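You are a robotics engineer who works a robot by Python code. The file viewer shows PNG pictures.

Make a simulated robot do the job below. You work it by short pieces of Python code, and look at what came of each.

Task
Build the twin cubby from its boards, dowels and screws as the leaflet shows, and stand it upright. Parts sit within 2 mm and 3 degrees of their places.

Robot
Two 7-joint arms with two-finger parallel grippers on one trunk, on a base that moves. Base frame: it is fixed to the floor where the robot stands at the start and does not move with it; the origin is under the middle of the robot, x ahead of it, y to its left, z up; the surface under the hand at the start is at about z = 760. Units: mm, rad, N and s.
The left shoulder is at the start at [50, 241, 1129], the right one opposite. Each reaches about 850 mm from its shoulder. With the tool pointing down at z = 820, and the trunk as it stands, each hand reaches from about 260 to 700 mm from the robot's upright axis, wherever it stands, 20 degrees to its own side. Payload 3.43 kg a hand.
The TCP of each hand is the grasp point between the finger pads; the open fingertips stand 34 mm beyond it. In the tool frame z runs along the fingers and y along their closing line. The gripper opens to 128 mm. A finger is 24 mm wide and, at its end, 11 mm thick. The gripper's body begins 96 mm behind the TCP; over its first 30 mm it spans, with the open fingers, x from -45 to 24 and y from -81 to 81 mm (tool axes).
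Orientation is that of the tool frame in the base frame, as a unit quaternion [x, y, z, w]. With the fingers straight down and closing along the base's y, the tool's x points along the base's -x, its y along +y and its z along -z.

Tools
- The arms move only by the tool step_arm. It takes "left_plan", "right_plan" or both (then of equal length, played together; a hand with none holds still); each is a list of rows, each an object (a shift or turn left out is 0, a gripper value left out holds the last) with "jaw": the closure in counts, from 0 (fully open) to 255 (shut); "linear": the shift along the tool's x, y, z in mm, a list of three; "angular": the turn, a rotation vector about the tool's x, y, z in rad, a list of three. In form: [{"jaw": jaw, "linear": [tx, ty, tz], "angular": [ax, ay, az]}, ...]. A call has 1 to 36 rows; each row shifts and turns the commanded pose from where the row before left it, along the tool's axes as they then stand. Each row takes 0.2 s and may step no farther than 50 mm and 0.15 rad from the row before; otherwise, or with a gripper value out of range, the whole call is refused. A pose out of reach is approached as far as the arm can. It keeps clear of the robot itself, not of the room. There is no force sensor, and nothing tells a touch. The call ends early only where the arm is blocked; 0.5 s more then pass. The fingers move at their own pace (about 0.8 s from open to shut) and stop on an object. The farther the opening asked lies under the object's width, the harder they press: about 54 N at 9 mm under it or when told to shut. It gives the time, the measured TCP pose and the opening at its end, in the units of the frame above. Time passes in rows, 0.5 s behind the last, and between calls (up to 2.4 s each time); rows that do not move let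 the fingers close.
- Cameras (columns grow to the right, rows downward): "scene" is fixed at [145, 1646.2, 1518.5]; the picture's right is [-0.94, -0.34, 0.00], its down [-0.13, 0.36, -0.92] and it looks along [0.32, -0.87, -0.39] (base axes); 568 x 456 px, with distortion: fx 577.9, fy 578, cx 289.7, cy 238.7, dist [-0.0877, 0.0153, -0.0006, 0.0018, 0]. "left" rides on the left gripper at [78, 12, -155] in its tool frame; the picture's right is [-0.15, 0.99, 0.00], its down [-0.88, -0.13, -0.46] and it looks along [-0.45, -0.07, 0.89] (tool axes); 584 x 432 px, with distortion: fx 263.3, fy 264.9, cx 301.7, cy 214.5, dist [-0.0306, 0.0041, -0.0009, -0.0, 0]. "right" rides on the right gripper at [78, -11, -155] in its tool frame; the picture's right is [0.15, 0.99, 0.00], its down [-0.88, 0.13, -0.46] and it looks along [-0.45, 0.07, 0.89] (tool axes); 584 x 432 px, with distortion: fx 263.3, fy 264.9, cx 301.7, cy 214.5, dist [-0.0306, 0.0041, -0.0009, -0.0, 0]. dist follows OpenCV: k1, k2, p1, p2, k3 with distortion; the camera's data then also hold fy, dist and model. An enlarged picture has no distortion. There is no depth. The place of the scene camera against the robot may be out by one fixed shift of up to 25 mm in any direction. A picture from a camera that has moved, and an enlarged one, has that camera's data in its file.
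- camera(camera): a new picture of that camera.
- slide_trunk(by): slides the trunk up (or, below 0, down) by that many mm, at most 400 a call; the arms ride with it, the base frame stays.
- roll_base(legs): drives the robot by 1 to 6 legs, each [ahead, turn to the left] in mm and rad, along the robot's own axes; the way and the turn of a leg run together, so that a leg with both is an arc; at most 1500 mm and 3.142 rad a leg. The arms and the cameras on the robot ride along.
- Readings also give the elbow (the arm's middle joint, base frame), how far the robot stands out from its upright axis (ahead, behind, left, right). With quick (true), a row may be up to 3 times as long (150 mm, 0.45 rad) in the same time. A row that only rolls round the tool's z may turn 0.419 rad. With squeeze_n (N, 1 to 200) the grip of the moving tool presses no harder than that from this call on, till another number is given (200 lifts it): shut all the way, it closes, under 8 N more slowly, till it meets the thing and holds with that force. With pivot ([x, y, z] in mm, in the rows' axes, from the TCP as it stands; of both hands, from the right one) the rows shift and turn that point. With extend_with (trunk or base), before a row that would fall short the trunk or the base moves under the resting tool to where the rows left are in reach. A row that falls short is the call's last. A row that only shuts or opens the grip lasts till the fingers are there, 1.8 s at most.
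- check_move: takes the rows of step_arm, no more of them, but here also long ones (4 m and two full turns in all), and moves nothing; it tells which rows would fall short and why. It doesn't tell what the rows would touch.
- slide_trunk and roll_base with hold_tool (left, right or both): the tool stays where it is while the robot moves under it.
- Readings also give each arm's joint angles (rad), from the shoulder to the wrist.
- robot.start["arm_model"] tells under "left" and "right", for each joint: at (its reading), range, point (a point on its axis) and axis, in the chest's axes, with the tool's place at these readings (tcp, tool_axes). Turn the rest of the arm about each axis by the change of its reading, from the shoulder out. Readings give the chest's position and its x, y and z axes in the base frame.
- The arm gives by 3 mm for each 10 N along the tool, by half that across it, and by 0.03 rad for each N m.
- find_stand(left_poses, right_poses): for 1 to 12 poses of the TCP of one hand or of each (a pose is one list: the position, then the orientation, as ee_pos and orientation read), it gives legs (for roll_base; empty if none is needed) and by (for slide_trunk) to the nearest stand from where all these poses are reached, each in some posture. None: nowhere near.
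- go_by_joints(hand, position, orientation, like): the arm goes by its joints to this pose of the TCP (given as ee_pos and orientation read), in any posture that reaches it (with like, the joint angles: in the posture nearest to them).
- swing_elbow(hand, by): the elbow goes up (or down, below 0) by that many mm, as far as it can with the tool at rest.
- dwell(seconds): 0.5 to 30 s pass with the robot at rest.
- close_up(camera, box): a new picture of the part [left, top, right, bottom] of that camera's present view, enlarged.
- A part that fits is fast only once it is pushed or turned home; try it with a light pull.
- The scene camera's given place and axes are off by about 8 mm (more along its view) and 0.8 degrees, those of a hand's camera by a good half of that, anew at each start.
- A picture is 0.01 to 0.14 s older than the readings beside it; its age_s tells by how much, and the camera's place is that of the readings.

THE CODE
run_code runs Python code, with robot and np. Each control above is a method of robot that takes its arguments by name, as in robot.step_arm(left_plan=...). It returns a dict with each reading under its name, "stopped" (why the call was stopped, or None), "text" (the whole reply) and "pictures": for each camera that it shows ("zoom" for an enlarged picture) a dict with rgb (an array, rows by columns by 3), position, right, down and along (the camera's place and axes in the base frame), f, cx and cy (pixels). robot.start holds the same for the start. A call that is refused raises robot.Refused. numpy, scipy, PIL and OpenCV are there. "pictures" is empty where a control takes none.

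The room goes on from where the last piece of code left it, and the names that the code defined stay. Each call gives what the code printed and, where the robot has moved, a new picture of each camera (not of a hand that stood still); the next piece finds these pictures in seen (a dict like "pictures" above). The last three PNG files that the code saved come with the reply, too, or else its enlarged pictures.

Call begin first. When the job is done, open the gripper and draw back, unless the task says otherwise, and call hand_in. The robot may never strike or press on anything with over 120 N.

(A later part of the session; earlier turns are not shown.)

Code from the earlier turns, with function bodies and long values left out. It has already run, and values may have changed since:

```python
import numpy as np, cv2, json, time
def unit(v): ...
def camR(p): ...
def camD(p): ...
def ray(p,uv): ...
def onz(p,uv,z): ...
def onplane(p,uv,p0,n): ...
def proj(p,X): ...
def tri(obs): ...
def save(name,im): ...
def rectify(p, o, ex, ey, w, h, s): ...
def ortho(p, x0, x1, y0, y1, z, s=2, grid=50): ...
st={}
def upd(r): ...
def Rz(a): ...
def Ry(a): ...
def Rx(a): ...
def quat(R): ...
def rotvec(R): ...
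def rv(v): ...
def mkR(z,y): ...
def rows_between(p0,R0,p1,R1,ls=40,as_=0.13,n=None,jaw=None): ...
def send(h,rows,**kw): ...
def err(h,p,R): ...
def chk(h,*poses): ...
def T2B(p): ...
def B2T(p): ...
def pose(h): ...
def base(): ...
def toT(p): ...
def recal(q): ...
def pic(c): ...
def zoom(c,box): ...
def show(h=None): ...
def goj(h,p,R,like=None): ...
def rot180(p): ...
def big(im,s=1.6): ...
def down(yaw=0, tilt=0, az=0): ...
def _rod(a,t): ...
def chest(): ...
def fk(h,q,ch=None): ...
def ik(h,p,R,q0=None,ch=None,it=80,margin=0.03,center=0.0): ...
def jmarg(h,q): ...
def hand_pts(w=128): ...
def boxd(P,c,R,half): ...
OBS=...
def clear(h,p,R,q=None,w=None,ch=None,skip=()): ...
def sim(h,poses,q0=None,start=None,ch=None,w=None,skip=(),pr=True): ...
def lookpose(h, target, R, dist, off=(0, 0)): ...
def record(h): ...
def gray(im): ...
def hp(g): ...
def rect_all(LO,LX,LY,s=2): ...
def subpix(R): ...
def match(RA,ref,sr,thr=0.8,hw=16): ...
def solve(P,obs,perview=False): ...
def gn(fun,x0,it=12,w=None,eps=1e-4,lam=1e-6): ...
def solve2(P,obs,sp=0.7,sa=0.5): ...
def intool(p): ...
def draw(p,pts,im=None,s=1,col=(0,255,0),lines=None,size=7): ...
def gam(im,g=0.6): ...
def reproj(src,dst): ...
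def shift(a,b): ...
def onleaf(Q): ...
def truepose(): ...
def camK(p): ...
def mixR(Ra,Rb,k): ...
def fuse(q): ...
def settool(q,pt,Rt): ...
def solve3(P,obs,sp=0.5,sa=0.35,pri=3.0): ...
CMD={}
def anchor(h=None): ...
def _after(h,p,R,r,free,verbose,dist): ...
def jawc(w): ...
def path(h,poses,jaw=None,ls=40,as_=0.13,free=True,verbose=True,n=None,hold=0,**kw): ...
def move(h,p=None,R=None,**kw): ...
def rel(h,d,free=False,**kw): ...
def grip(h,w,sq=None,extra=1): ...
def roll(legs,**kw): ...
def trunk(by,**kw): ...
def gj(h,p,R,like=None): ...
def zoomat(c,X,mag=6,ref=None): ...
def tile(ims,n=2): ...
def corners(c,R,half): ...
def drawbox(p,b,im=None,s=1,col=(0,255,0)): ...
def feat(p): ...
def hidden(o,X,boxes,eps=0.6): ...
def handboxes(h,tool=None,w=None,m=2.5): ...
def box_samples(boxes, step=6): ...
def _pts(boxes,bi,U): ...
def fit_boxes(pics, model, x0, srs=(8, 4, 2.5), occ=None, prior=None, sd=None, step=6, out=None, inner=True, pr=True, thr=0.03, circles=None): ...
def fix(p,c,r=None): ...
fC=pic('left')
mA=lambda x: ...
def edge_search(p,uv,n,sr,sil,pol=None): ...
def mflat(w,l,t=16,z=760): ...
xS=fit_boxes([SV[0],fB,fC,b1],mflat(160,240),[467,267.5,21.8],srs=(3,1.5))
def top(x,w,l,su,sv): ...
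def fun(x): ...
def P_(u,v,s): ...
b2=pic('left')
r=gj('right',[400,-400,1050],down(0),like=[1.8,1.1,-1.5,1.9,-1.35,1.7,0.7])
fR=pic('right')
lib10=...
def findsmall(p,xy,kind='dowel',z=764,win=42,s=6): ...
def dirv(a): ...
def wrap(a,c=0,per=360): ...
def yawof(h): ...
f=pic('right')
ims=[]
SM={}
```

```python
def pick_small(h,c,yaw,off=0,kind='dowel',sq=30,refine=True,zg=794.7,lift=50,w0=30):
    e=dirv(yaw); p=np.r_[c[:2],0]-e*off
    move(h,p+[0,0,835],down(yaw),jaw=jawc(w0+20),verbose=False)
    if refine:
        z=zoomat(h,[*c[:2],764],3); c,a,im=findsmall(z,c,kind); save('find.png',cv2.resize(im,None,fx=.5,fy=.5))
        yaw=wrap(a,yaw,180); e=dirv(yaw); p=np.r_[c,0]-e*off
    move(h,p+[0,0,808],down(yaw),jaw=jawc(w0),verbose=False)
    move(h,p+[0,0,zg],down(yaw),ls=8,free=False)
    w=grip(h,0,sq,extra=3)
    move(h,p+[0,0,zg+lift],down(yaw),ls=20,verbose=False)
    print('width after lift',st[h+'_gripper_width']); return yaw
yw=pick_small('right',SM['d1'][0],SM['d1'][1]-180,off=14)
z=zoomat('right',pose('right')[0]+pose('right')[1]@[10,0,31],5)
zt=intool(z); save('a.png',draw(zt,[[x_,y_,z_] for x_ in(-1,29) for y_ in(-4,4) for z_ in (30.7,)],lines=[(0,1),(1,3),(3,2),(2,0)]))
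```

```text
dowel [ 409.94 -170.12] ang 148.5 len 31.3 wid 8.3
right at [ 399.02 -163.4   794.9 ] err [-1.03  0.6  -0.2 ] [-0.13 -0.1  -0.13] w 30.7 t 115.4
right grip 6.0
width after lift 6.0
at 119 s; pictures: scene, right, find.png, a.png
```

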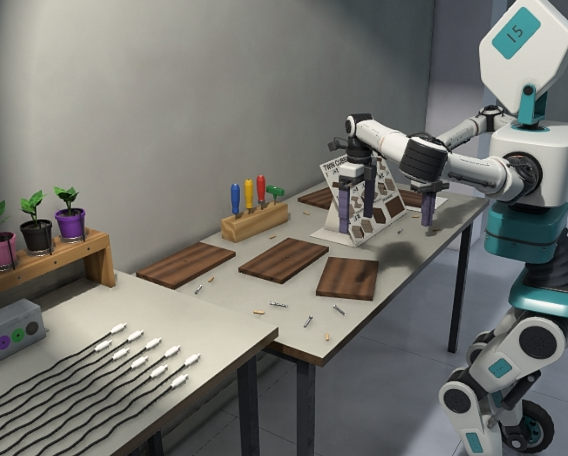

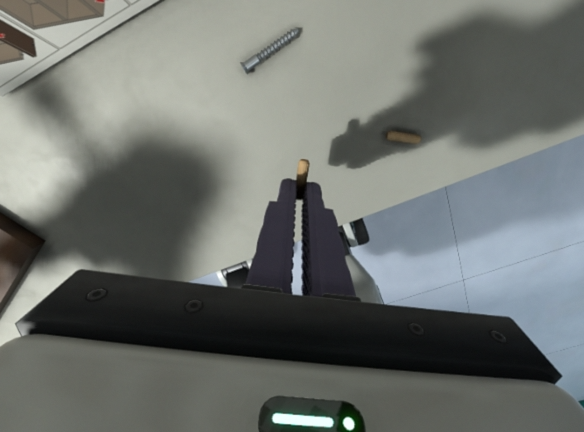

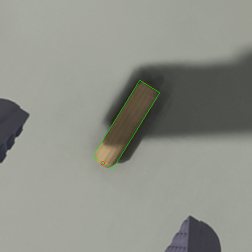

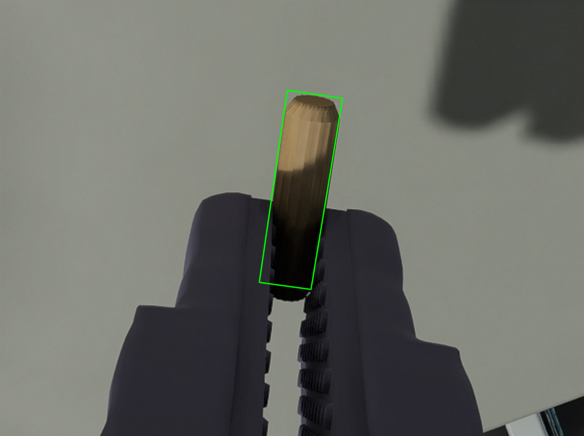

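```python
def place_small(h,c,yaw,off=0,zg=795.0,w0=24,lift=50):
    p=np.r_[c[:2],0]-dirv(yaw)*off
    move(h,p+[0,0,830],down(yaw),verbose=False); move(h,p+[0,0,803],down(yaw),verbose=False)
    move(h,p+[0,0,zg],down(yaw),ls=5,free=False,verbose=False)
    grip(h,w0,extra=3); move(h,p+[0,0,zg+lift],down(yaw),ls=20,verbose=False)
place_small('right',[495,-90],-90,14)
yw=pick_small('right',SM['d2'][0],SM['d2'][1],off=0)
place_small('right',[495,-275],90,0)
move('right',[430,-220,900],down(0),jaw=jawc(60))
f=pic('right'); ims=[]
for n,xy,k in (('d1',(495,-90),'dowel'),('d2',(495,-275),'dowel')):
    z=zoomat('right',[*xy,764],4,f); c,a,im=findsmall(z,xy,k); SM[n]=(c,a)
```

```text
right grip 23.9
dowel [ 395.51 -259.74] ang 59.8 len 31.6 wid 8.3
right at [ 395.56 -259.54  796.5 ] err [-0.06 -0.2  -1.8 ] [ 0.14 -0.18  0.23] w 30.0 t 131.5
right grip 5.9
width after lift 5.9
right grip 24.2
right at [ 430.35 -219.09  900.5 ] err [-0.35 -0.91 -0.5 ] [ 0.36 -0.07  0.06] w 59.9 t 143.1
dowel [495.55 -89.5 ] ang 90.6 len 32.0 wid 7.8
dowel [ 495.58 -276.42] ang 90.0 len 31.2 wid 8.1
at 143 s; pictures: scene, right, find.png
```

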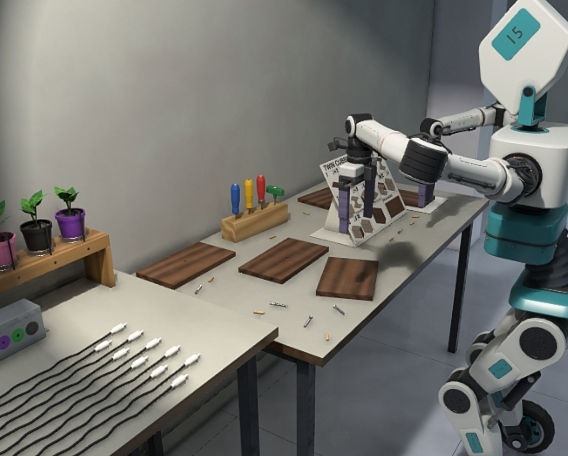

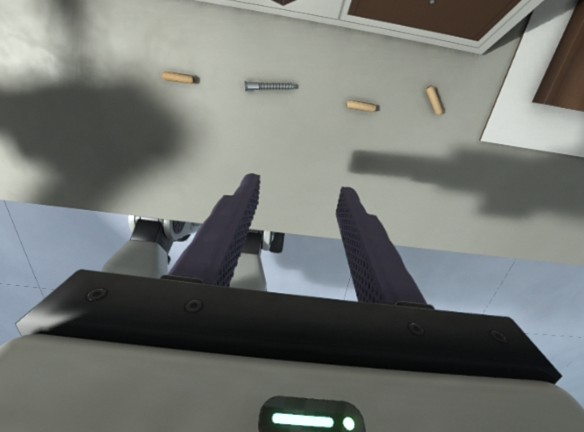

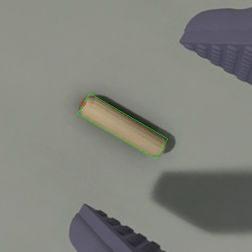

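```python
move('right',[400,-330,1000],down(0),verbose=False)
move('left',[430,270,960],down(0),verbose=False)
f=pic('left'); xS=fit_boxes([f],mflat(160,240),xS,srs=(3,1.5))
def boardview(p,x,w,l,z=776,s=2.5,m=12):
    R=Rz(x[2]); o=np.array([x[0],x[1],z])+R@[w/2+m,l/2+m,0]
    return rectify(p,o,-R[:,1],-R[:,0],l+2*m,w+2*m,s)
save('a.png',boardview(f,xS,160,240))
ztop=776+34
move('left',[xS[0],xS[1],ztop+15],down(xS[2]),verbose=False)
move('left',[xS[0],xS[1],ztop-6],down(xS[2]),ls=7,free=False)
move('left',[xS[0]-20,xS[1]-20,ztop-6],down(xS[2]-10),ls=8,free=False)
rel('left',[0,0,30],verbose=False)
move('left',[400,250,960],down(0),verbose=False)
f=pic('left'); x2=fit_boxes([f],mflat(160,240),xS+[-20,-20,-10],srs=(12,6,3,1.5),out='b.png'); print(x2-xS)
```

```text
fit [467.81 266.82  21.7 ] n 123 inl 0.80 sd [0.2  0.29 0.15]
left at [468.67 264.97 810.5 ] err [-0.87  1.84 -6.5 ] [-0.04  0.11  0.07] w 128.0 t 147.9
left at [452.07 247.53 809.3 ] err [-4.26 -0.71 -5.3 ] [-0.13  0.56 -0.53] w 128.2 t 149.2
fit [462.92 260.6   19.24] n 112 inl 0.73 sd [0.19 0.27 0.15]
[-4.88 -6.22 -2.47]
at 151 s; pictures: scene, right, left, a.png, b.png
```

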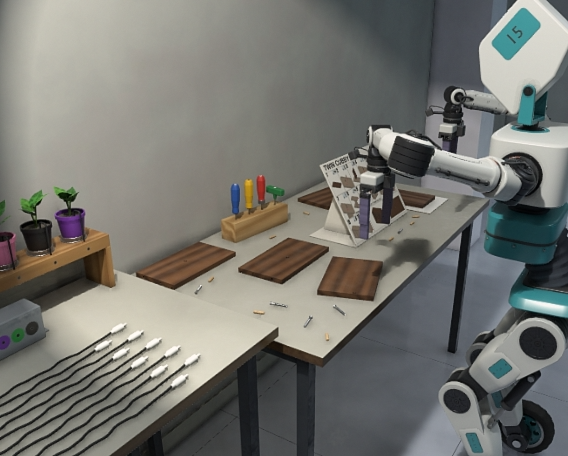

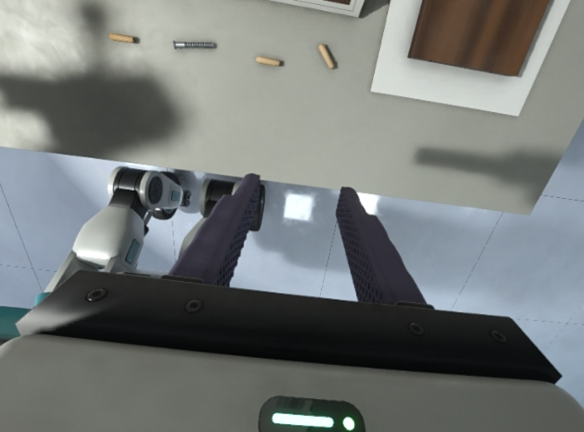

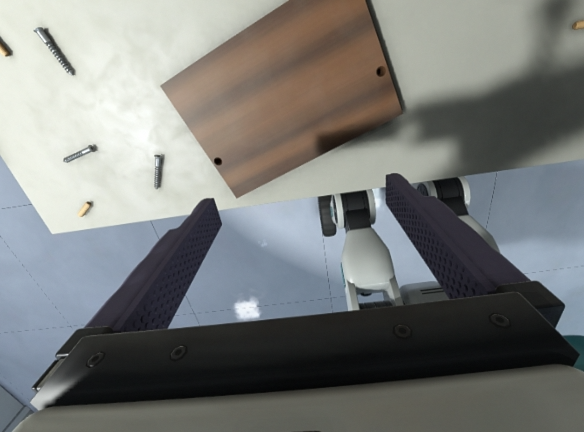

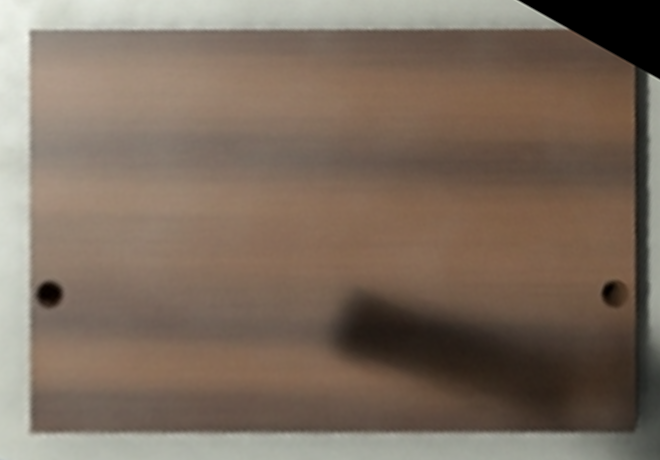

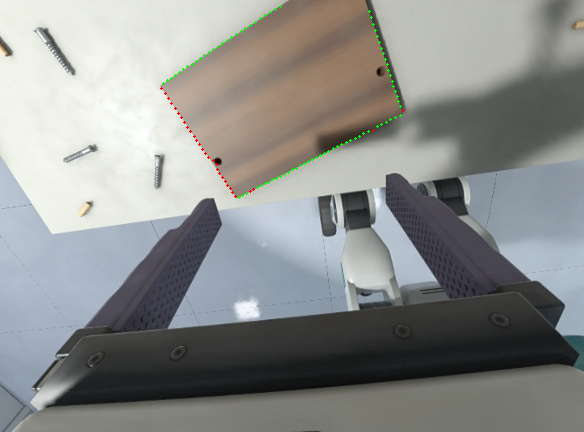

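```python
xS=x2
ps=[([560,200,1060],down(-10,30,-10)),([690,170,1080],down(-20,50,-25))]
_=sim('left',ps); path('left',ps)
g1=pic('left'); zr=zoomat('left',[950,60,860],2.0,g1)
zsr=zoom('scene',[205,165,305,250])
save('a.png',big(zr['rgb'],1.7))
```

```text
0 [ 560.  200. 1060.] ikerr 0.0 clear 158 leaflet q [ 1.96  0.81 -1.64  1.77 -1.64  1.35  0.81] elb [ 261.  453. 1213.]
1 [ 690.  170. 1080.] ikerr 0.0 clear 77 leaflet q [ 1.73  0.7  -1.49  1.42 -1.75  0.94  0.45] elb [ 295.  428. 1169.]
left at [ 689.99  170.41 1080.2 ] err [ 0.01 -0.41 -0.2 ] [-0.04 -0.2  -0.04] w 128.2 t 153.6
at 154 s; pictures: scene, left, a.png
```

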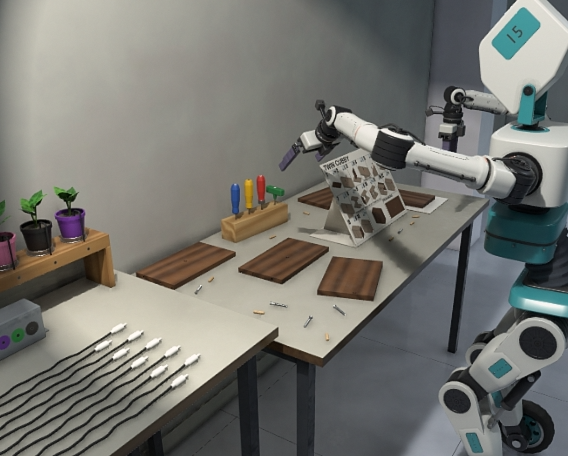

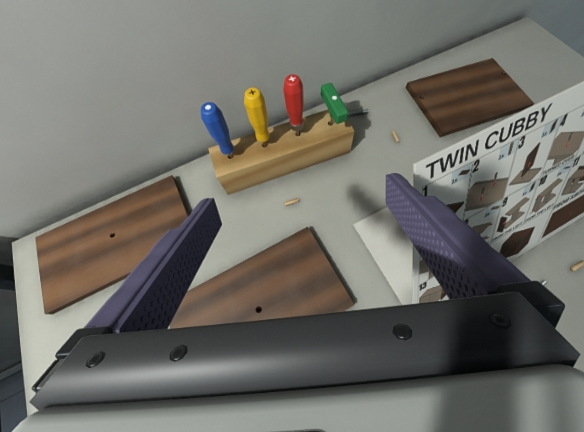

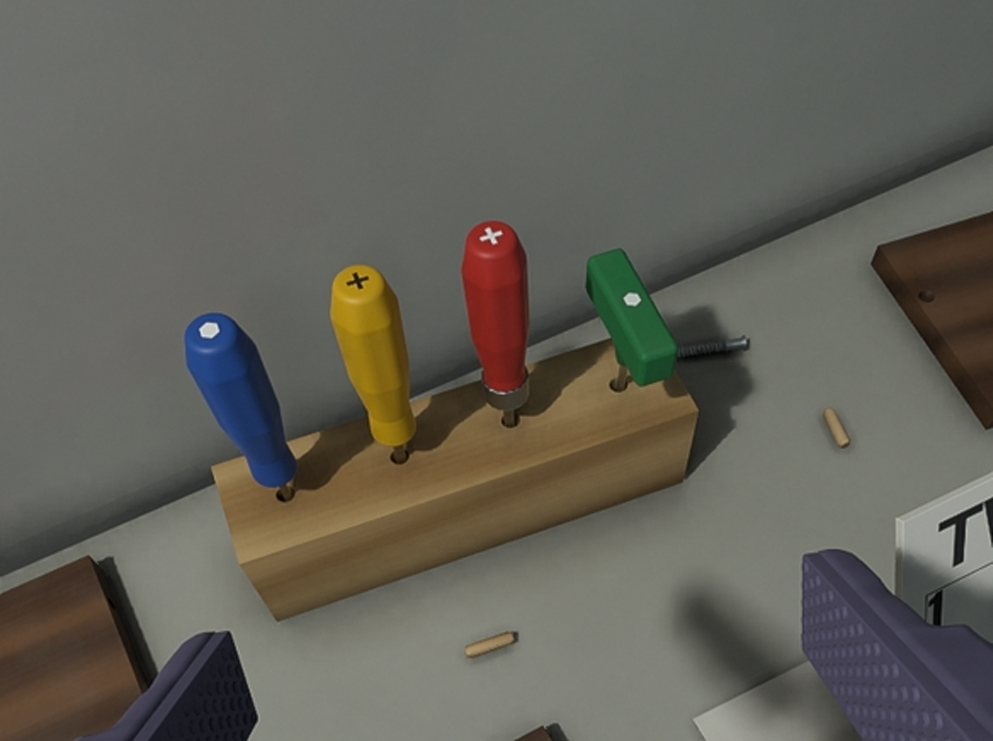

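```python
for n,a,b in [('blue top',(209,330),(322,187)),('yellow top',(358,281),(452,145)),('red top',(490,236),(566,105)),('green top',(632,299),(704,217)),('green hole',(618,384),(697,379)),('blue hole',(284,495),(322,519)),('rack FL top',(240,563),(324,568)),('rack FR top',(697,408),(825,376)),('rack BL top',(213,467),(188,524)),('rack FL bot',(278,619),(330,749))]:
    print(n,*tri([(zr,P_(*a,1.7)),(zsr,P_(*b,1.8))]))
print('T bar ends',onz(zr,P_(606,254,1.7),895),onz(zr,P_(659,354,1.7),895))
print('screw',onz(zr,P_(748,342,1.7),765),onz(zr,P_(680,353,1.7),764))
print('table back',onz(zr,P_(990,148,1.7),760),onz(zr,P_(5,572,1.7),760))
for n,xy in (('d4',(883,-152)),('d5',(848,115))):
    c,a,im=findsmall(zr,xy); SM[n]=(c,a)
for n,xy,k in (('d6',(805,497),'dowel'),('s2',(795,565),'screw'),('d7',(563,580),'dowel'),('s3',(540,517),'screw')):
    c,a,im=findsmall(fC,xy,k); SM[n]=(c,a)
xS2=fit_boxes([g1],mflat(160,240),[905,-365,-8],srs=(15,8,4,2))
```

```text
blue top [955.6  191.99 955.73] [0.06 0.06]
yellow top [950.77 123.52 954.72] [0.17 0.17]
red top [946.44  60.09 954.74] [0.06 0.06]
green top [936.49 -13.18 893.14] [0.51 0.51]
green hole [939.99 -11.41 826.92] [0.61 0.61]
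blue hole [960.3  194.74 829.49] [0.33 0.33]
rack FL top [929.42 232.26 829.41] [0.31 0.31]
rack FR top [902.01 -43.6  826.13] [0.09 0.09]
rack BL top [998.86 224.39 829.04] [0.3 0.3]
rack FL bot [930.87 231.83 758.81] [0.1 0.1]
T bar ends [968.94 -15.99 895.  ] [895.56  -5.64 895.  ]
screw [ 973.53 -139.2   765.  ] [988.77 -93.58 764.  ]
table back [1050.82 -411.2   760.  ] [1047.07  377.48  760.  ]
dowel [ 884.74 -150.63] ang 166.3 len 33.1 wid 9.5
dowel [850.42 122.98] ang 82.8 len 31.5 wid 9.1
dowel [808.54 499.67] ang 103.9 len 31.4 wid 11.4
screw [795.28 571.36] ang 111.2 len 51.0 wid 9.5
dowel [569.32 577.93] ang -157.8 len 30.3 wid 8.9
screw [549.83 515.88] ang 18.6 len 53.9 wid 7.7
fit [ 900.03 -367.59   -8.03] n 204 inl 0.73 sd [0.38 0.41 0.28]
at 154 s; pictures: none, as the robot has not moved
```

```python
path('left',[([560,250,1080],down(0,20,0)),([400,300,1020],down(0))],verbose=False)
move('right',[380,-330,1020],down(0),verbose=False)
trunk(95)
show()
move('left',[330,330,1040],down(45,25,215))
zb=zoom('scene',[420,170,568,456]); zc=zoom('left',[200,100,450,320])
save('a.png',np.hstack([gam(zb['rgb'])[:436],gam(zc['rgb'])[:436]]))
```

```text
chest 1221.9 None
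left p [ 401.84  300.05 1111.9 ] z [0.004, 0.0, -1.0] y [-0.003, -1.0, -0.001] w 128.2 q [2.238, 1.075, -1.969, 1.944, -1.218, 1.644, 0.817] elb [ 185.  504. 1316.]
right p [ 378.6  -331.04 1112.1 ] z [-0.0, 0.004, -1.0] y [0.001, -1.0, -0.004] w 59.9 q [2.039, 1.227, -1.686, 1.995, -1.285, 1.799, 0.794] elb [ 161. -527. 1272.]
base [-0.33 -1.53  0.32] chest z 1221.9 out [502.0, 280.0, 574.0, 590.0]
left at [ 328.05  329.23 1040.5 ] err [ 1.95  0.77 -0.5 ] [ 0.19 -0.25 -0.23] w 128.2 t 160.3
at 160 s; pictures: scene, right, left, a.png
```

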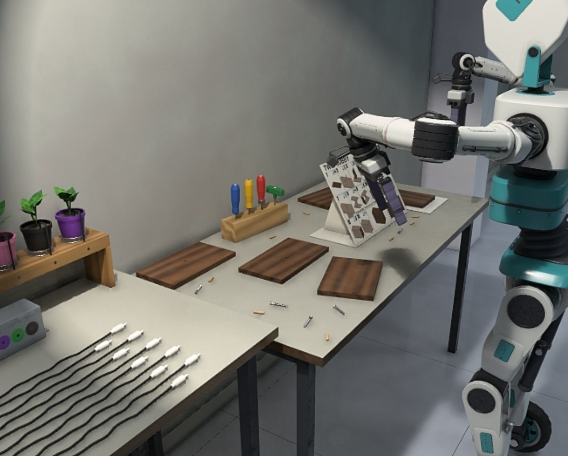

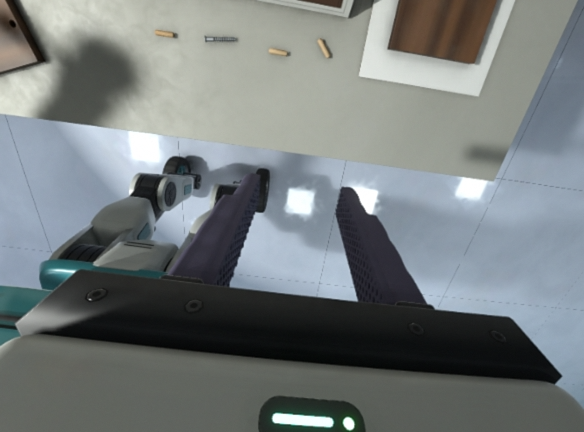

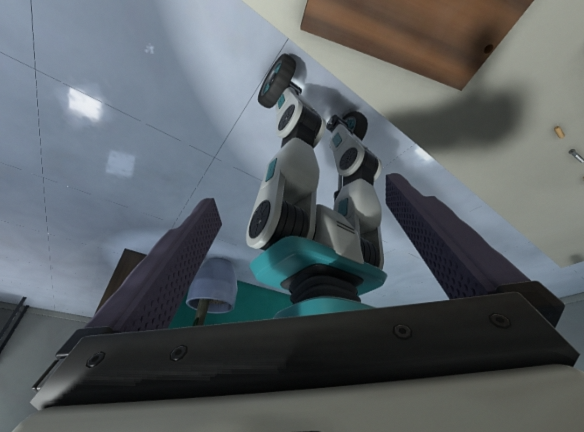

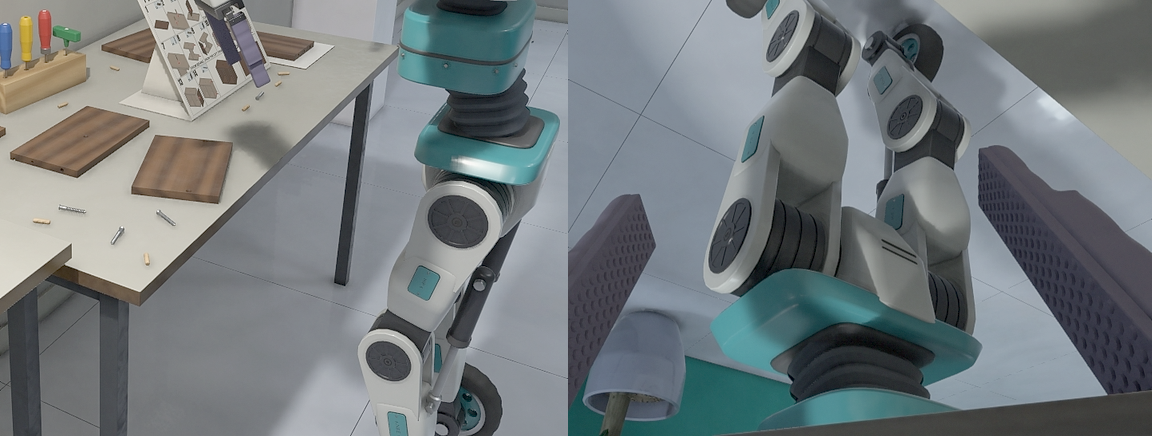

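```python
print('hip',tri([(zb,(456,219)),(zc,(732-568,233))]),'knee',tri([(zb,(386,361)),(zc,(782-568,36))]))
print('thigh front',onplane(zb,[(418,215),(405,245),(390,275)],[0,185,0],[0,1,0]))
print('pelvis',tri([(zb,(417,153)),(zc,(790-568,285))]))
OBS['rack']=([950,90,795],Rz(-5.8),[36,140,35])
OBS['drivers']=([951,125,890],Rz(-4),[17,85,67])
OBS['tkey']=([936,-12,862],Rz(-8),[38,12,33])
OBS['wall']=([1150,0,1200],np.eye(3),[100,2000,1200])
ch=(np.array([190,87,1222.]),Rz(25))
q0=st['right_joint angles']
p0=(ch[0]*[1,1,0]+Rz(25)@[380,-330,1112],down(25))
for nm,ps in dict(
 key=[([800,-40,1110],down(20,10,0)),([880,-12,1090],down(-98+180,5,0)),([935,-12,1000],down(82)),([935,-12,915],down(82))],
 key2=[([800,-40,1110],down(-20,10,0)),([880,-12,1090],down(-98,5,0)),([935,-12,1000],down(-98)),([935,-12,915],down(-98))],
 d4=[([800,-60,1110],down(0,10,0)),([880,-150,1000],down(-14,10,0)),([885,-151,830],down(-14)),([885,-151,795],down(-14))],
 d5=[([800,20,1110],down(30,10,0)),([830,120,1000],down(-60)),([850,123,900],down(-97)),([850,123,795],down(-97))],
 s6=[([800,-60,1110],down(0,10,0)),([900,-130,1000],down(-18,22,-18)),([965,-112,840],down(-18,22,-18)),([970,-112,797],down(-18,22,-18))]).items():
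    print(nm); _=sim('right',ps,q0,p0,ch,w=100 if 'key' in nm else 40,skip=('table',)+(('tkey',) if 'key' in nm else ()))
```

```text
hip (array([-24.97, 186.69, 766.82]), array([1.27, 1.27])) knee (array([ 53.07, 185.51, 435.1 ]), array([2.34, 2.34]))
thigh front [[ 37.17 185.   755.69]
 [ 51.48 185.   689.83]
 [ 69.9  185.   619.9 ]]
pelvis (array([ 58.82, 155.73, 862.57]), array([3.79, 3.79]))
key
0 [ 800.  -40. 1110.] ikerr 0.0 clear 56 leaflet q [ 1.89  1.07 -1.62  1.65 -1.55  1.7   0.66] elb [ 592. -280. 1274.]
1 [ 880.  -12. 1090.] ikerr 0.0 clear 72 leaflet q [ 1.8   0.78 -1.63  1.1  -1.53  1.67 -0.69] elb [ 630. -200. 1274.]
2 [ 935.  -12. 1000.] ikerr 0.0 clear 31 wall q [ 1.61  0.47 -1.64  0.4  -1.51  1.58 -1.07] elb [ 648. -100. 1231.]
3 [935. -12. 915.] ikerr 0.0 clear 31 wall q [ 1.45  0.4  -1.59  0.27 -1.53  1.45 -1.13] elb [ 645.  -81. 1187.]
key2
0 [ 800.  -40. 1110.] ikerr 0.0 clear 56 leaflet q [ 1.88  1.07 -1.6   1.65 -1.55  1.71  1.35] elb [ 593. -280. 1272.]
1 [ 880.  -12. 1090.] ikerr 0.0 clear 71 leaflet q [ 1.81  0.78 -1.65  1.1  -1.52  1.67  2.46] elb [ 630. -200. 1276.]
2 [ 935.  -12. 1000.] ikerr 0.0 clear 29 wall q [ 1.61  0.47 -1.65  0.4  -1.5   1.58  2.07] elb [ 648. -100. 1232.]
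3 [935. -12. 915.] ikerr 0.0 clear 29 wall q [ 1.45  0.4  -1.6   0.27 -1.53  1.45  2.01] elb [ 645.  -81. 1187.]
d4
0 [ 800.  -60. 1110.] ikerr 0.0 clear 56 leaflet q [ 1.89  1.12 -1.61  1.66 -1.55  1.71  0.97] elb [ 584. -293. 1270.]
1 [ 880. -150. 1000.] ikerr 0.0 clear 85 wall q [ 1.6   1.17 -1.57  1.34 -1.67  1.45  0.85] elb [ 581. -303. 1225.]
2 [ 885. -151.  830.] ikerr 0.0 clear 42 arm-leaflet q [ 1.24  0.91 -1.55  0.86 -1.57  1.26  0.63] elb [ 612. -239. 1157.]
3 [ 885. -151.  795.] ikerr 0.0 clear 18 arm-leaflet q [ 1.18  0.85 -1.53  0.76 -1.56  1.2   0.58] elb [ 614. -224. 1138.]
d5
0 [ 800.   20. 1110.] ikerr 0.0 clear 55 leaflet q [ 1.9   0.91 -1.65  1.58 -1.53  1.67  0.58] elb [ 613. -237. 1287.]
1 [ 830.  120. 1000.] ikerr 0.0 clear 72 drivers q [ 1.66  0.52 -1.71  1.08 -1.46  1.53  2.03] elb [ 647. -118. 1245.]
2 [850. 123. 900.] ikerr 0.0 clear 39 drivers q [ 1.48  0.43 -1.71  0.87 -1.52  1.38  2.57] elb [ 646.  -90. 1192.]
3 [850. 123. 795.] ikerr 0.0 clear 0 drivers q [ 1.27  0.3  -1.67  0.6  -1.57  1.23  2.44] elb [ 629.  -54. 1132.]
s6
0 [ 800.  -60. 1110.] ikerr 0.0 clear 56 leaflet q [ 1.89  1.12 -1.61  1.66 -1.55  1.71  0.97] elb [ 584. -293. 1270.]
1 [ 900. -130. 1000.] ikerr 0.0 clear 94 leaflet q [ 1.59  1.14 -1.61  1.47 -1.91  1.38  1.12] elb [ 586. -296. 1224.]
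2 [ 965. -112.  840.] ikerr 0.0 clear 17 tkey q [ 1.26  0.81 -1.58  0.89 -1.92  1.01  0.98] elb [ 624. -209. 1153.]
3 [ 970. -112.  797.] ikerr 0.0 clear -11 tkey q [ 1.18  0.71 -1.57  0.7  -1.89  0.92  0.9 ] elb [ 625. -182. 1128.]
at 160 s; pictures: none, as the robot has not moved
```

```python
move('left',[380,320,1110],down(0),verbose=False)
roll([[0,25-base()[2]]])
b=base(); d=(140-b[0])/np.cos(np.radians(b[2])); roll([[d,0]])
show()
z=zoom('scene',[330,170,568,400]); save('a.png',gam(z['rgb'],0.8))
```

```text
base [-0.39  5.16 24.79] None
base [137.33  67.31  24.9 ] None
left p [ 351.71  514.51 1109.6 ] z [0.001, -0.002, -1.0] y [0.422, -0.907, 0.002] w 128.2 q [2.241, 1.176, -1.951, 2.009, -1.243, 1.688, 0.803] elb [  67.  605. 1303.]
right p [ 623.15  -78.31 1115.  ] z [-0.002, 0.006, -1.0] y [0.419, -0.908, -0.006] w 59.9 q [2.033, 1.23, -1.688, 1.998, -1.292, 1.792, 0.792] elb [ 503. -344. 1278.]
base [137.33  67.31  24.9 ] chest z 1225.2 out [482.0, 280.0, 588.0, 591.0]
at 168 s; pictures: scene, right, left, a.png
```

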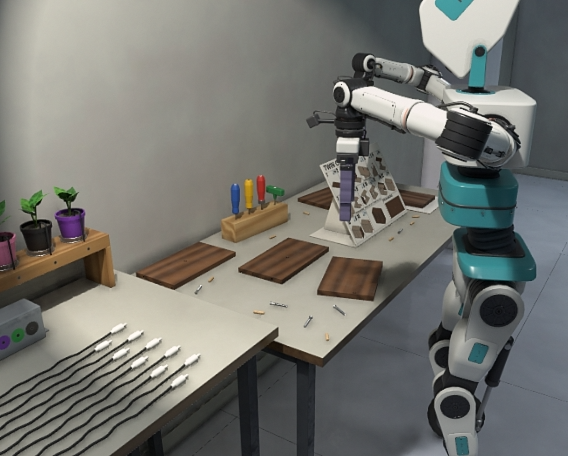

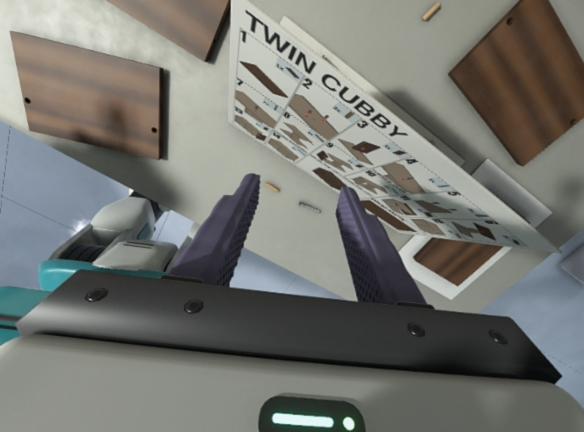

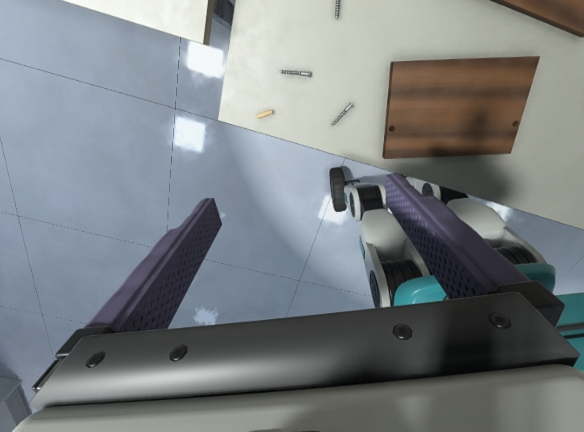

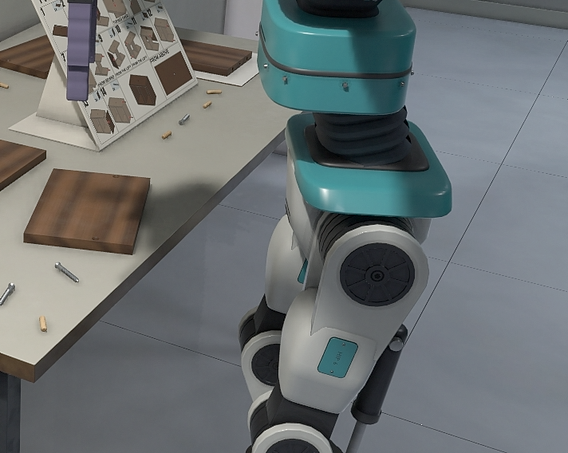

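```python
ps=[([318,400,1020],down(90,35,-90))]
_=sim('left',ps); path('left',ps)
f=pic('left'); z=zoomat('left',[300,-60,760],2.5,f); print(f['position'])
im=draw(z,[[327,200,760],[327,-300,760],[297,200,760],[297,-300,760],[267,200,760],[267,-300,760]],lines=[(0,1),(2,3),(4,5)]); save('a.png',gam(im,0.8))
```

```text
0 [ 318.  400. 1020.] ikerr 0.0 clear 225 table q [ 1.52  1.38 -1.56  2.14 -1.01  1.37  1.82] elb [  27.  610. 1222.]
left at [ 316.45  399.03 1019.  ] err [1.55 0.97 1.  ] [-0.14 -0.05  0.2 ] w 128.2 t 170.0
[ 329.06  553.35 1097.71]
at 170 s; pictures: scene, left, a.png
```

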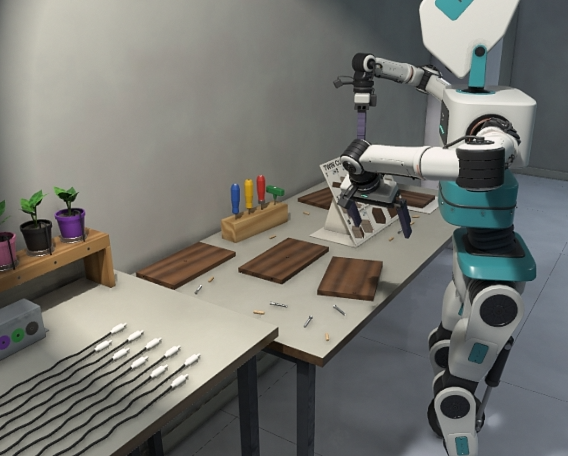

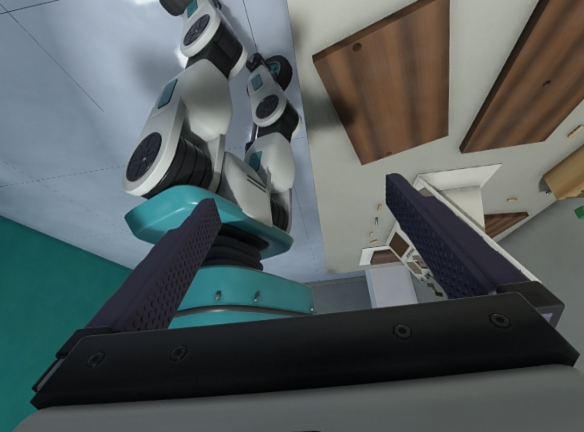

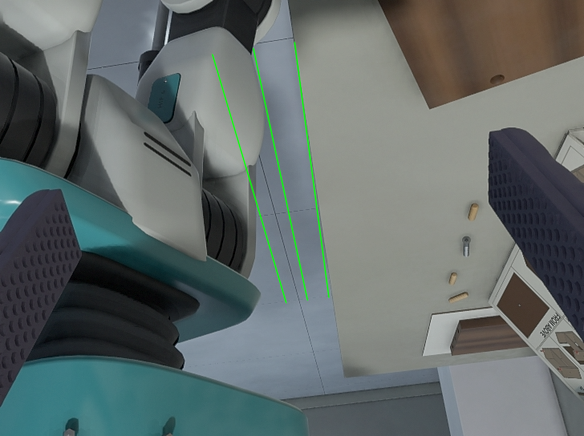

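```python
move('left',[360,500,1100],down(25),verbose=False)
roll([[42,0]])
def armclear(h,skip=('table',)):
    p,R=pose(h); return clear(h,p,R,np.array(st[h+'_joint angles']),skip=skip)
def safe(h,poses,minc=12,seg=90,skip=('table',),w=None,**kw):
    for p,R in poses:
        p=np.array(p,float); p0,R0=CMD[h]; wv=rotvec(R0.T@R)
        n=max(1,int(np.ceil(max(np.linalg.norm(p-p0)/seg,np.linalg.norm(wv)/0.8))))
        for k in range(1,n+1):
            pp,RR=p0+(p-p0)*k/n,R0@rv(wv*k/n)
            e,c,q=sim(h,[(pp,RR)],skip=skip,pr=False,w=w)[0]
            if e>3 or c[0]<minc: print('REFUSED',pp,e,c); raise RuntimeError('unsafe')
            if not move(h,pp,RR,verbose=False,**kw): raise RuntimeError('stopped')
    print(h,pose(h)[0],'clear',armclear(h,skip),'elbow',B2T(st[h+'_elbow']).round(0),'q',st[h+'_joint angles'])
safe('right',[([790,-80,1110],down(5,10,0)),([860,-140,1000],down(-10,15,0))])
r=upd(robot.swing_elbow(hand='right',by=80)); anchor('right'); show('right')
f=pic('right')
z=zoomat('right',[885,-151,764],4,f); c,a,im1=findsmall(z,(885,-151)); SM['d4']=(c,a)
z=zoomat('right',[981,-115,764],4,f); c,a,im2=findsmall(z,(981,-115),'screw'); SM['s6']=(c,a)
save('a.png',cv2.resize(tile([im1,im2]),None,fx=.6,fy=.6))
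```

```text
STOPPED: stopped in leg 1: the robot was blocked (the scanner: something stands in the base's way); the commanded pose is now the measured one
base [158.64  73.98  24.79] stopped in leg 1: the robot was blocked (the scanner: something stands in the base's way); the commanded pose is now the measured one
right [ 861.9  -140.05 1000.4 ] clear (np.float64(82.13330999805865), 'leaflet') elbow [ 552. -311. 1242.] q [1.731, 1.138, -1.784, 1.384, -1.662, 1.312, 0.869]
right p [ 860.66 -139.23  999.9 ] z [0.264, -0.002, -0.965] y [-0.165, -0.985, -0.043] w 59.9 q [2.161, 1.011, -2.463, 1.389, -1.368, 1.061, 0.859] elb [ 548. -292. 1309.]
dowel [ 884.36 -150.92] ang 168.1 len 30.5 wid 8.7
screw [ 982.85 -114.53] ang -109.5 len 48.3 wid 6.6
at 181 s; pictures: scene, right, left, a.png
```

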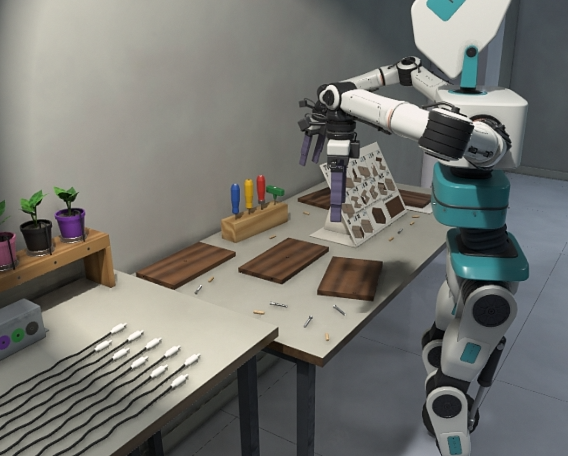

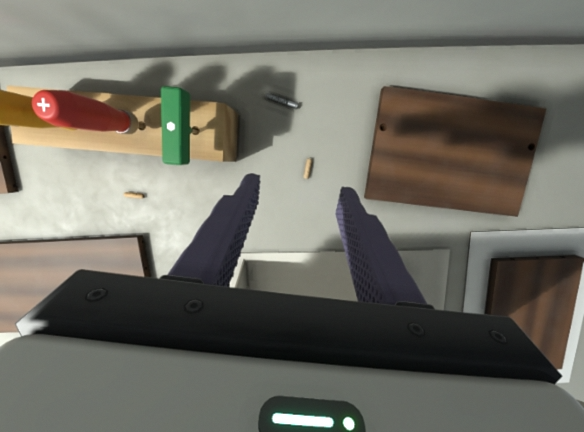

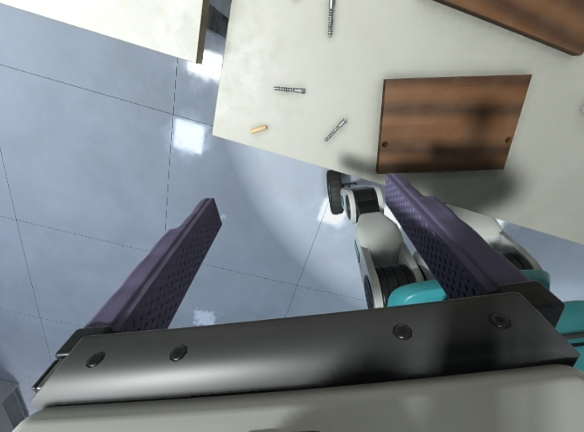

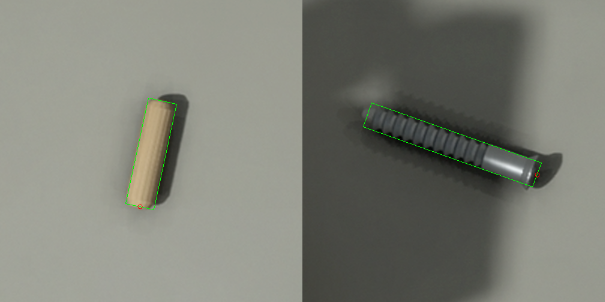

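```python
def tiltgrip(c,yaw,tilt,xoff=-6,zc=760.7):
    # lean about the closing line; the part lies under tool x = xoff of the tip edge, lowest corner at zc
    R=down(yaw,tilt,yaw); tip=R@[xoff,0,34]; low=min((R@[s*12,0,34])[2] for s in(-1,1))
    return np.array([c[0]-tip[0],c[1]-tip[1],zc-low]),R
c,a=SM['d4']; yw=wrap(a,0,180)
p,R=tiltgrip(c,yw,12)
grip('right',34)
safe('right',[(p+[0,0,110],R)]); upd(robot.swing_elbow(hand='right',by=60)); anchor('right')
safe('right',[(p+[0,0,40],R)])
z=zoomat('right',[*c,764],3); c,a,im=findsmall(z,c); yw=wrap(a,0,180); p,R=tiltgrip(c,yw,12)
safe('right',[(p+[0,0,12],R)])
move('right',p,R,ls=6,free=False); print(armclear('right'))
grip('right',0,30,3)
move('right',p+[0,0,60],R,ls=20); print(st['right_gripper_width'])
z=zoomat('right',pose('right')[0]+pose('right')[1]@[0,0,31],4); save('a.png',z['rgb'])
```

```text
right grip 34.0
right [ 884.02 -151.13  907.8 ] clear (np.float64(73.65536960938242), 'leaflet') elbow [ 585. -265. 1242.] q [1.73, 0.944, -2.182, 1.11, -1.41, 1.037, 0.787]
right [ 882.09 -152.45  837.5 ] clear (np.float64(46.147832156749274), 'leafback') elbow [ 592. -238. 1219.] q [1.614, 0.86, -2.293, 1.012, -1.297, 0.862, 0.756]
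dowel [ 883.83 -150.9 ] ang 168.1 len 31.0 wid 8.6
right [ 882.39 -150.82  808.4 ] clear (np.float64(21.133044202728456), 'arm-leaflet') elbow [ 594. -235. 1191.] q [1.48, 0.853, -2.152, 0.949, -1.368, 0.857, 0.749]
right at [ 882.79 -152.79  796.9 ] err [-0.14  2.14 -0.45] [-0.2   0.01  0.04] w 34.0 t 187.2
(np.float64(12.306602900797884), 'arm-leaflet')
right grip 6.1
right at [ 883.85 -151.28  858.  ] err [-1.2   0.63 -1.55] [ 0.05 -0.32 -0.04] w 6.1 t 190.6
6.1
at 191 s; pictures: scene, right, a.png
```

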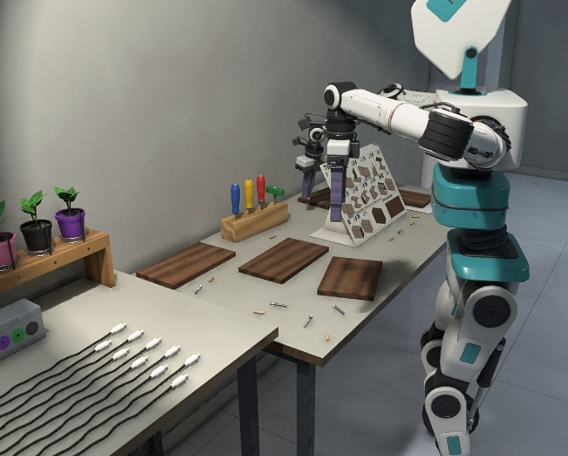

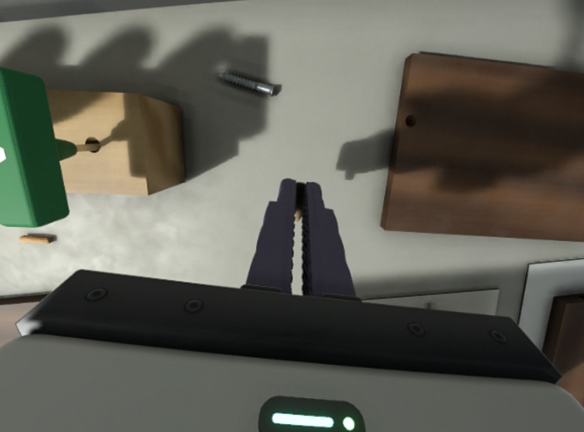

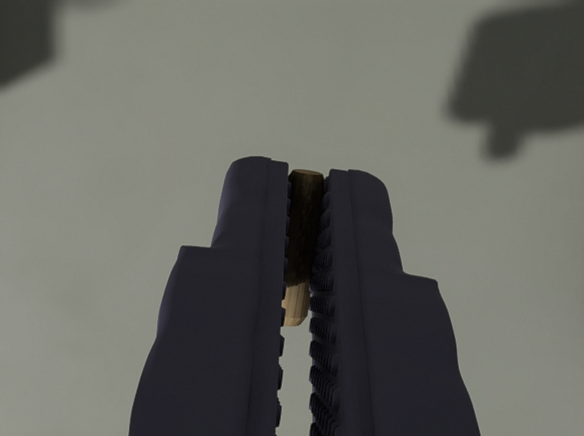

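```python
R=CMD['right'][1]
p2,R2=tiltgrip([497,-20],-90,12,zc=761.0)
ps=[([870,-140,1000],R),([800,-110,1105],down(-20,12,-20)),([600,-60,1105],down(-60,12,-60)),(p2+[0,0,200],R2),(p2+[0,0,12],R2)]
_=sim('right',ps,skip=('table',))
safe('right',ps)
move('right',p2,R2,ls=5,free=False); grip('right',26,extra=3); move('right',p2+[0,0,60],R2,ls=20)
z=zoomat('right',[497,-20,764],3); c,a,im=findsmall(z,[497,-20]); SM['d4']=(c,a)
```

```text
0 [ 870. -140. 1000.] ikerr 0.0 clear 67 leaflet q [ 1.73  1.04 -1.78  1.24 -1.63  1.38  0.85] elb [ 567. -288. 1244.]
1 [ 800. -110. 1105.] ikerr 0.0 clear 84 leaflet q [ 1.86  1.1  -1.61  1.54 -1.64  1.72  1.19] elb [ 553. -306. 1266.]
2 [ 600.  -60. 1105.] ikerr 0.0 clear 49 leaflet q [ 1.95  1.12 -1.58  2.19 -1.36  1.92  2.55] elb [ 546. -311. 1278.]
3 [497. -19. 997.] ikerr 80.8 clear 122 leaflet q [ 2.5   0.62 -2.54  2.27 -1.    1.14  2.97] elb [ 528. -209. 1419.]
4 [497. -19. 809.] ikerr 124.9 clear 51 leaflet q [ 1.8   0.67 -2.54  1.97 -1.44  0.91  2.97] elb [ 605. -190. 1262.]
REFUSED [497.   -18.8  996.75] 82.84871223181601 (np.float64(140.33921872634025), 'leaflet')
Traceback (most recent call last):
  File "code47", line 6, in <module>
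    safe('right',ps)
    ~~~~^^^^^^^^^^^^
  File "code45", line 13, in safe
    if e>3 or c[0]<minc: print('REFUSED',pp,e,c); raise RuntimeError('unsafe')
                                                  ^^^^^^^^^^^^^^^^^^^^^^^^^^^^
RuntimeError: unsafe
at 198 s; pictures: scene, right
```

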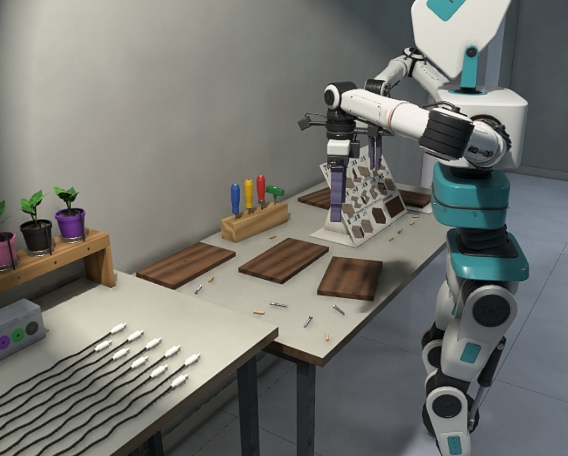

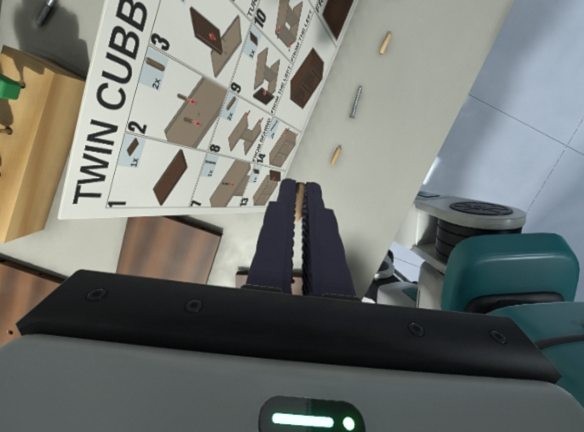

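```python
p2,R2=tiltgrip([497,-20],90,12,zc=761.0)
ps=[([590,-30,1090],down(10,12,10)),(p2+[30,0,220],down(60,12,60)),(p2+[0,0,120],R2),(p2+[0,0,12],R2)]
res=sim('right',ps,skip=('table',))
if max(r[0] for r in res)<3:
    safe('right',ps)
    move('right',p2,R2,ls=5,free=False); grip('right',26,extra=3); move('right',p2+[0,0,60],R2,ls=20)
    z=zoomat('right',[497,-20,764],3); c,a,im=findsmall(z,[497,-20]); SM['d4']=(c,a)
```

```text
0 [ 590.  -30. 1090.] ikerr 0.0 clear 114 leaflet q [ 1.91  1.22 -1.53  2.36 -1.44  1.7   1.39] elb [ 531. -334. 1265.]
1 [ 527.  -21. 1017.] ikerr 30.0 clear 115 leaflet q [ 1.75  1.33 -1.63  2.48 -1.52  1.44  0.54] elb [ 512. -356. 1238.]
2 [497. -21. 917.] ikerr 34.9 clear 106 leaflet q [ 1.55  1.34 -1.93  2.48 -1.85  1.14  0.03] elb [ 511. -357. 1215.]
3 [497. -21. 809.] ikerr 7.6 clear 51 leaflet q [ 1.06  1.25 -1.83  2.35 -2.28  0.99  0.14] elb [ 516. -344. 1162.]
at 198 s; pictures: none, as the robot has not moved
```

```python
p2,R2=tiltgrip([520,0],10,12,zc=761.0)
ps=[([620,40,1090],down(10,12,10)),([570,60,980],R2),(p2+[15,30,100],R2),(p2+[0,0,12],R2)]
res=sim('right',ps,skip=('table',))
if max(r[0] for r in res)<3 and min(r[1][0] for r in res)>15:
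    safe('right',ps)
    move('right',p2,R2,ls=5,free=False); grip('right',26,extra=3); move('right',p2+[0,0,60],R2,ls=20)
    z=zoomat('right',[520,0,764],3); c,a,im=findsmall(z,[520,0]); SM['d4']=(c,a)
```

```text
0 [ 620.   40. 1090.] ikerr 0.0 clear 88 leaflet q [ 1.94  0.96 -1.64  2.16 -1.48  1.62  1.45] elb [ 572. -268. 1292.]
1 [570.  60. 980.] ikerr 0.0 clear 74 leaflet q [ 1.68  0.87 -1.74  2.32 -1.78  1.49  1.72] elb [ 593. -239. 1243.]
2 [534.  30. 897.] ikerr 0.0 clear 61 leaflet q [ 1.4   0.93 -1.82  2.43 -2.13  1.45  1.83] elb [ 583. -257. 1185.]
3 [519.  -0. 809.] ikerr 0.0 clear 28 leaflet q [ 1.05  0.99 -1.81  2.35 -2.48  1.36  1.79] elb [ 553. -285. 1126.]
right [519.16  -0.69 809.2 ] clear (np.float64(27.463646161643634), 'leaflet') elbow [ 581. -255. 1174.] q [1.365, 0.908, -2.171, 2.346, -2.454, 1.232, 1.967]
right at [518.89  -0.45 797.  ] err [-0.07  0.24 -0.25] [0.08 0.19 0.09] w 6.1 t 207.0
right grip 26.4
right at [518.66   1.25 857.7 ] err [ 0.16 -1.46 -0.95] [-0.01  0.06  0.08] w 26.4 t 209.5
dowel [520.29   0.57] ang -170.3 len 30.6 wid 8.3
at 209 s; pictures: scene, right, 379_zoom.png
```

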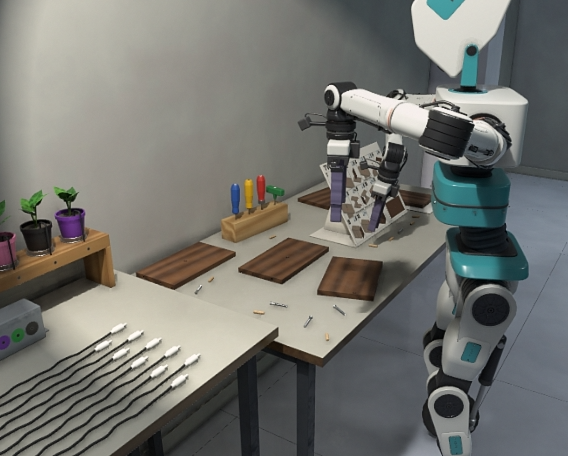

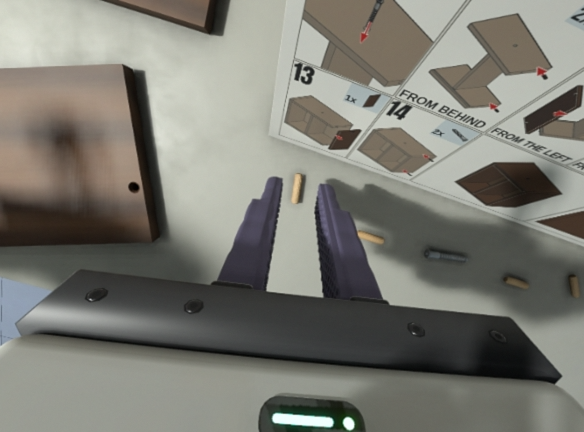

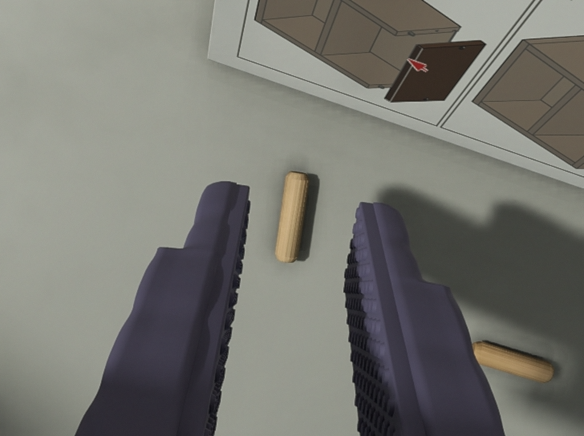

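```python
c,a=SM['d5']; yw=wrap(a+90,0,180); p,R=tiltgrip(c,yw,24,xoff=-7)
ps=[([560,80,930],down(5,15,5)),([700,150,980],R),(p+[-20,0,130],R),(p+[0,0,40],R),(p,R)]
res=sim('right',ps,skip=('table',),w=50)
if max(r[0] for r in res)<3 and min(r[1][0] for r in res)>12:
    grip('right',52); safe('right',ps[:4])
    z=zoomat('right',[*c,764],3); c,a,im=findsmall(z,c); save('a.png',im[100:400,100:400]); SM['d5']=(c,a)
```

```text
0 [560.  80. 930.] ikerr 0.0 clear 51 leaflet q [ 1.51  0.75 -1.78  2.29 -2.02  1.51  1.94] elb [ 604. -203. 1209.]
1 [700. 150. 980.] ikerr 0.0 clear 40 leaflet q [ 1.62  0.53 -1.74  1.77 -1.96  1.53  1.83] elb [ 614. -135. 1239.]
2 [823. 124. 927.] ikerr 0.0 clear 18 leaflet q [ 1.51  0.53 -1.76  1.33 -1.99  1.28  1.47] elb [ 613. -134. 1208.]
3 [843. 124. 837.] ikerr 0.0 clear 15 arm-leaflet q [ 1.34  0.43 -1.77  1.08 -2.07  1.11  1.42] elb [ 606. -107. 1157.]
4 [843. 124. 797.] ikerr 0.0 clear -9 arm-leaflet q [ 1.26  0.38 -1.77  0.97 -2.09  1.04  1.4 ] elb [ 598.  -94. 1135.]
at 209 s; pictures: none, as the robot has not moved
```

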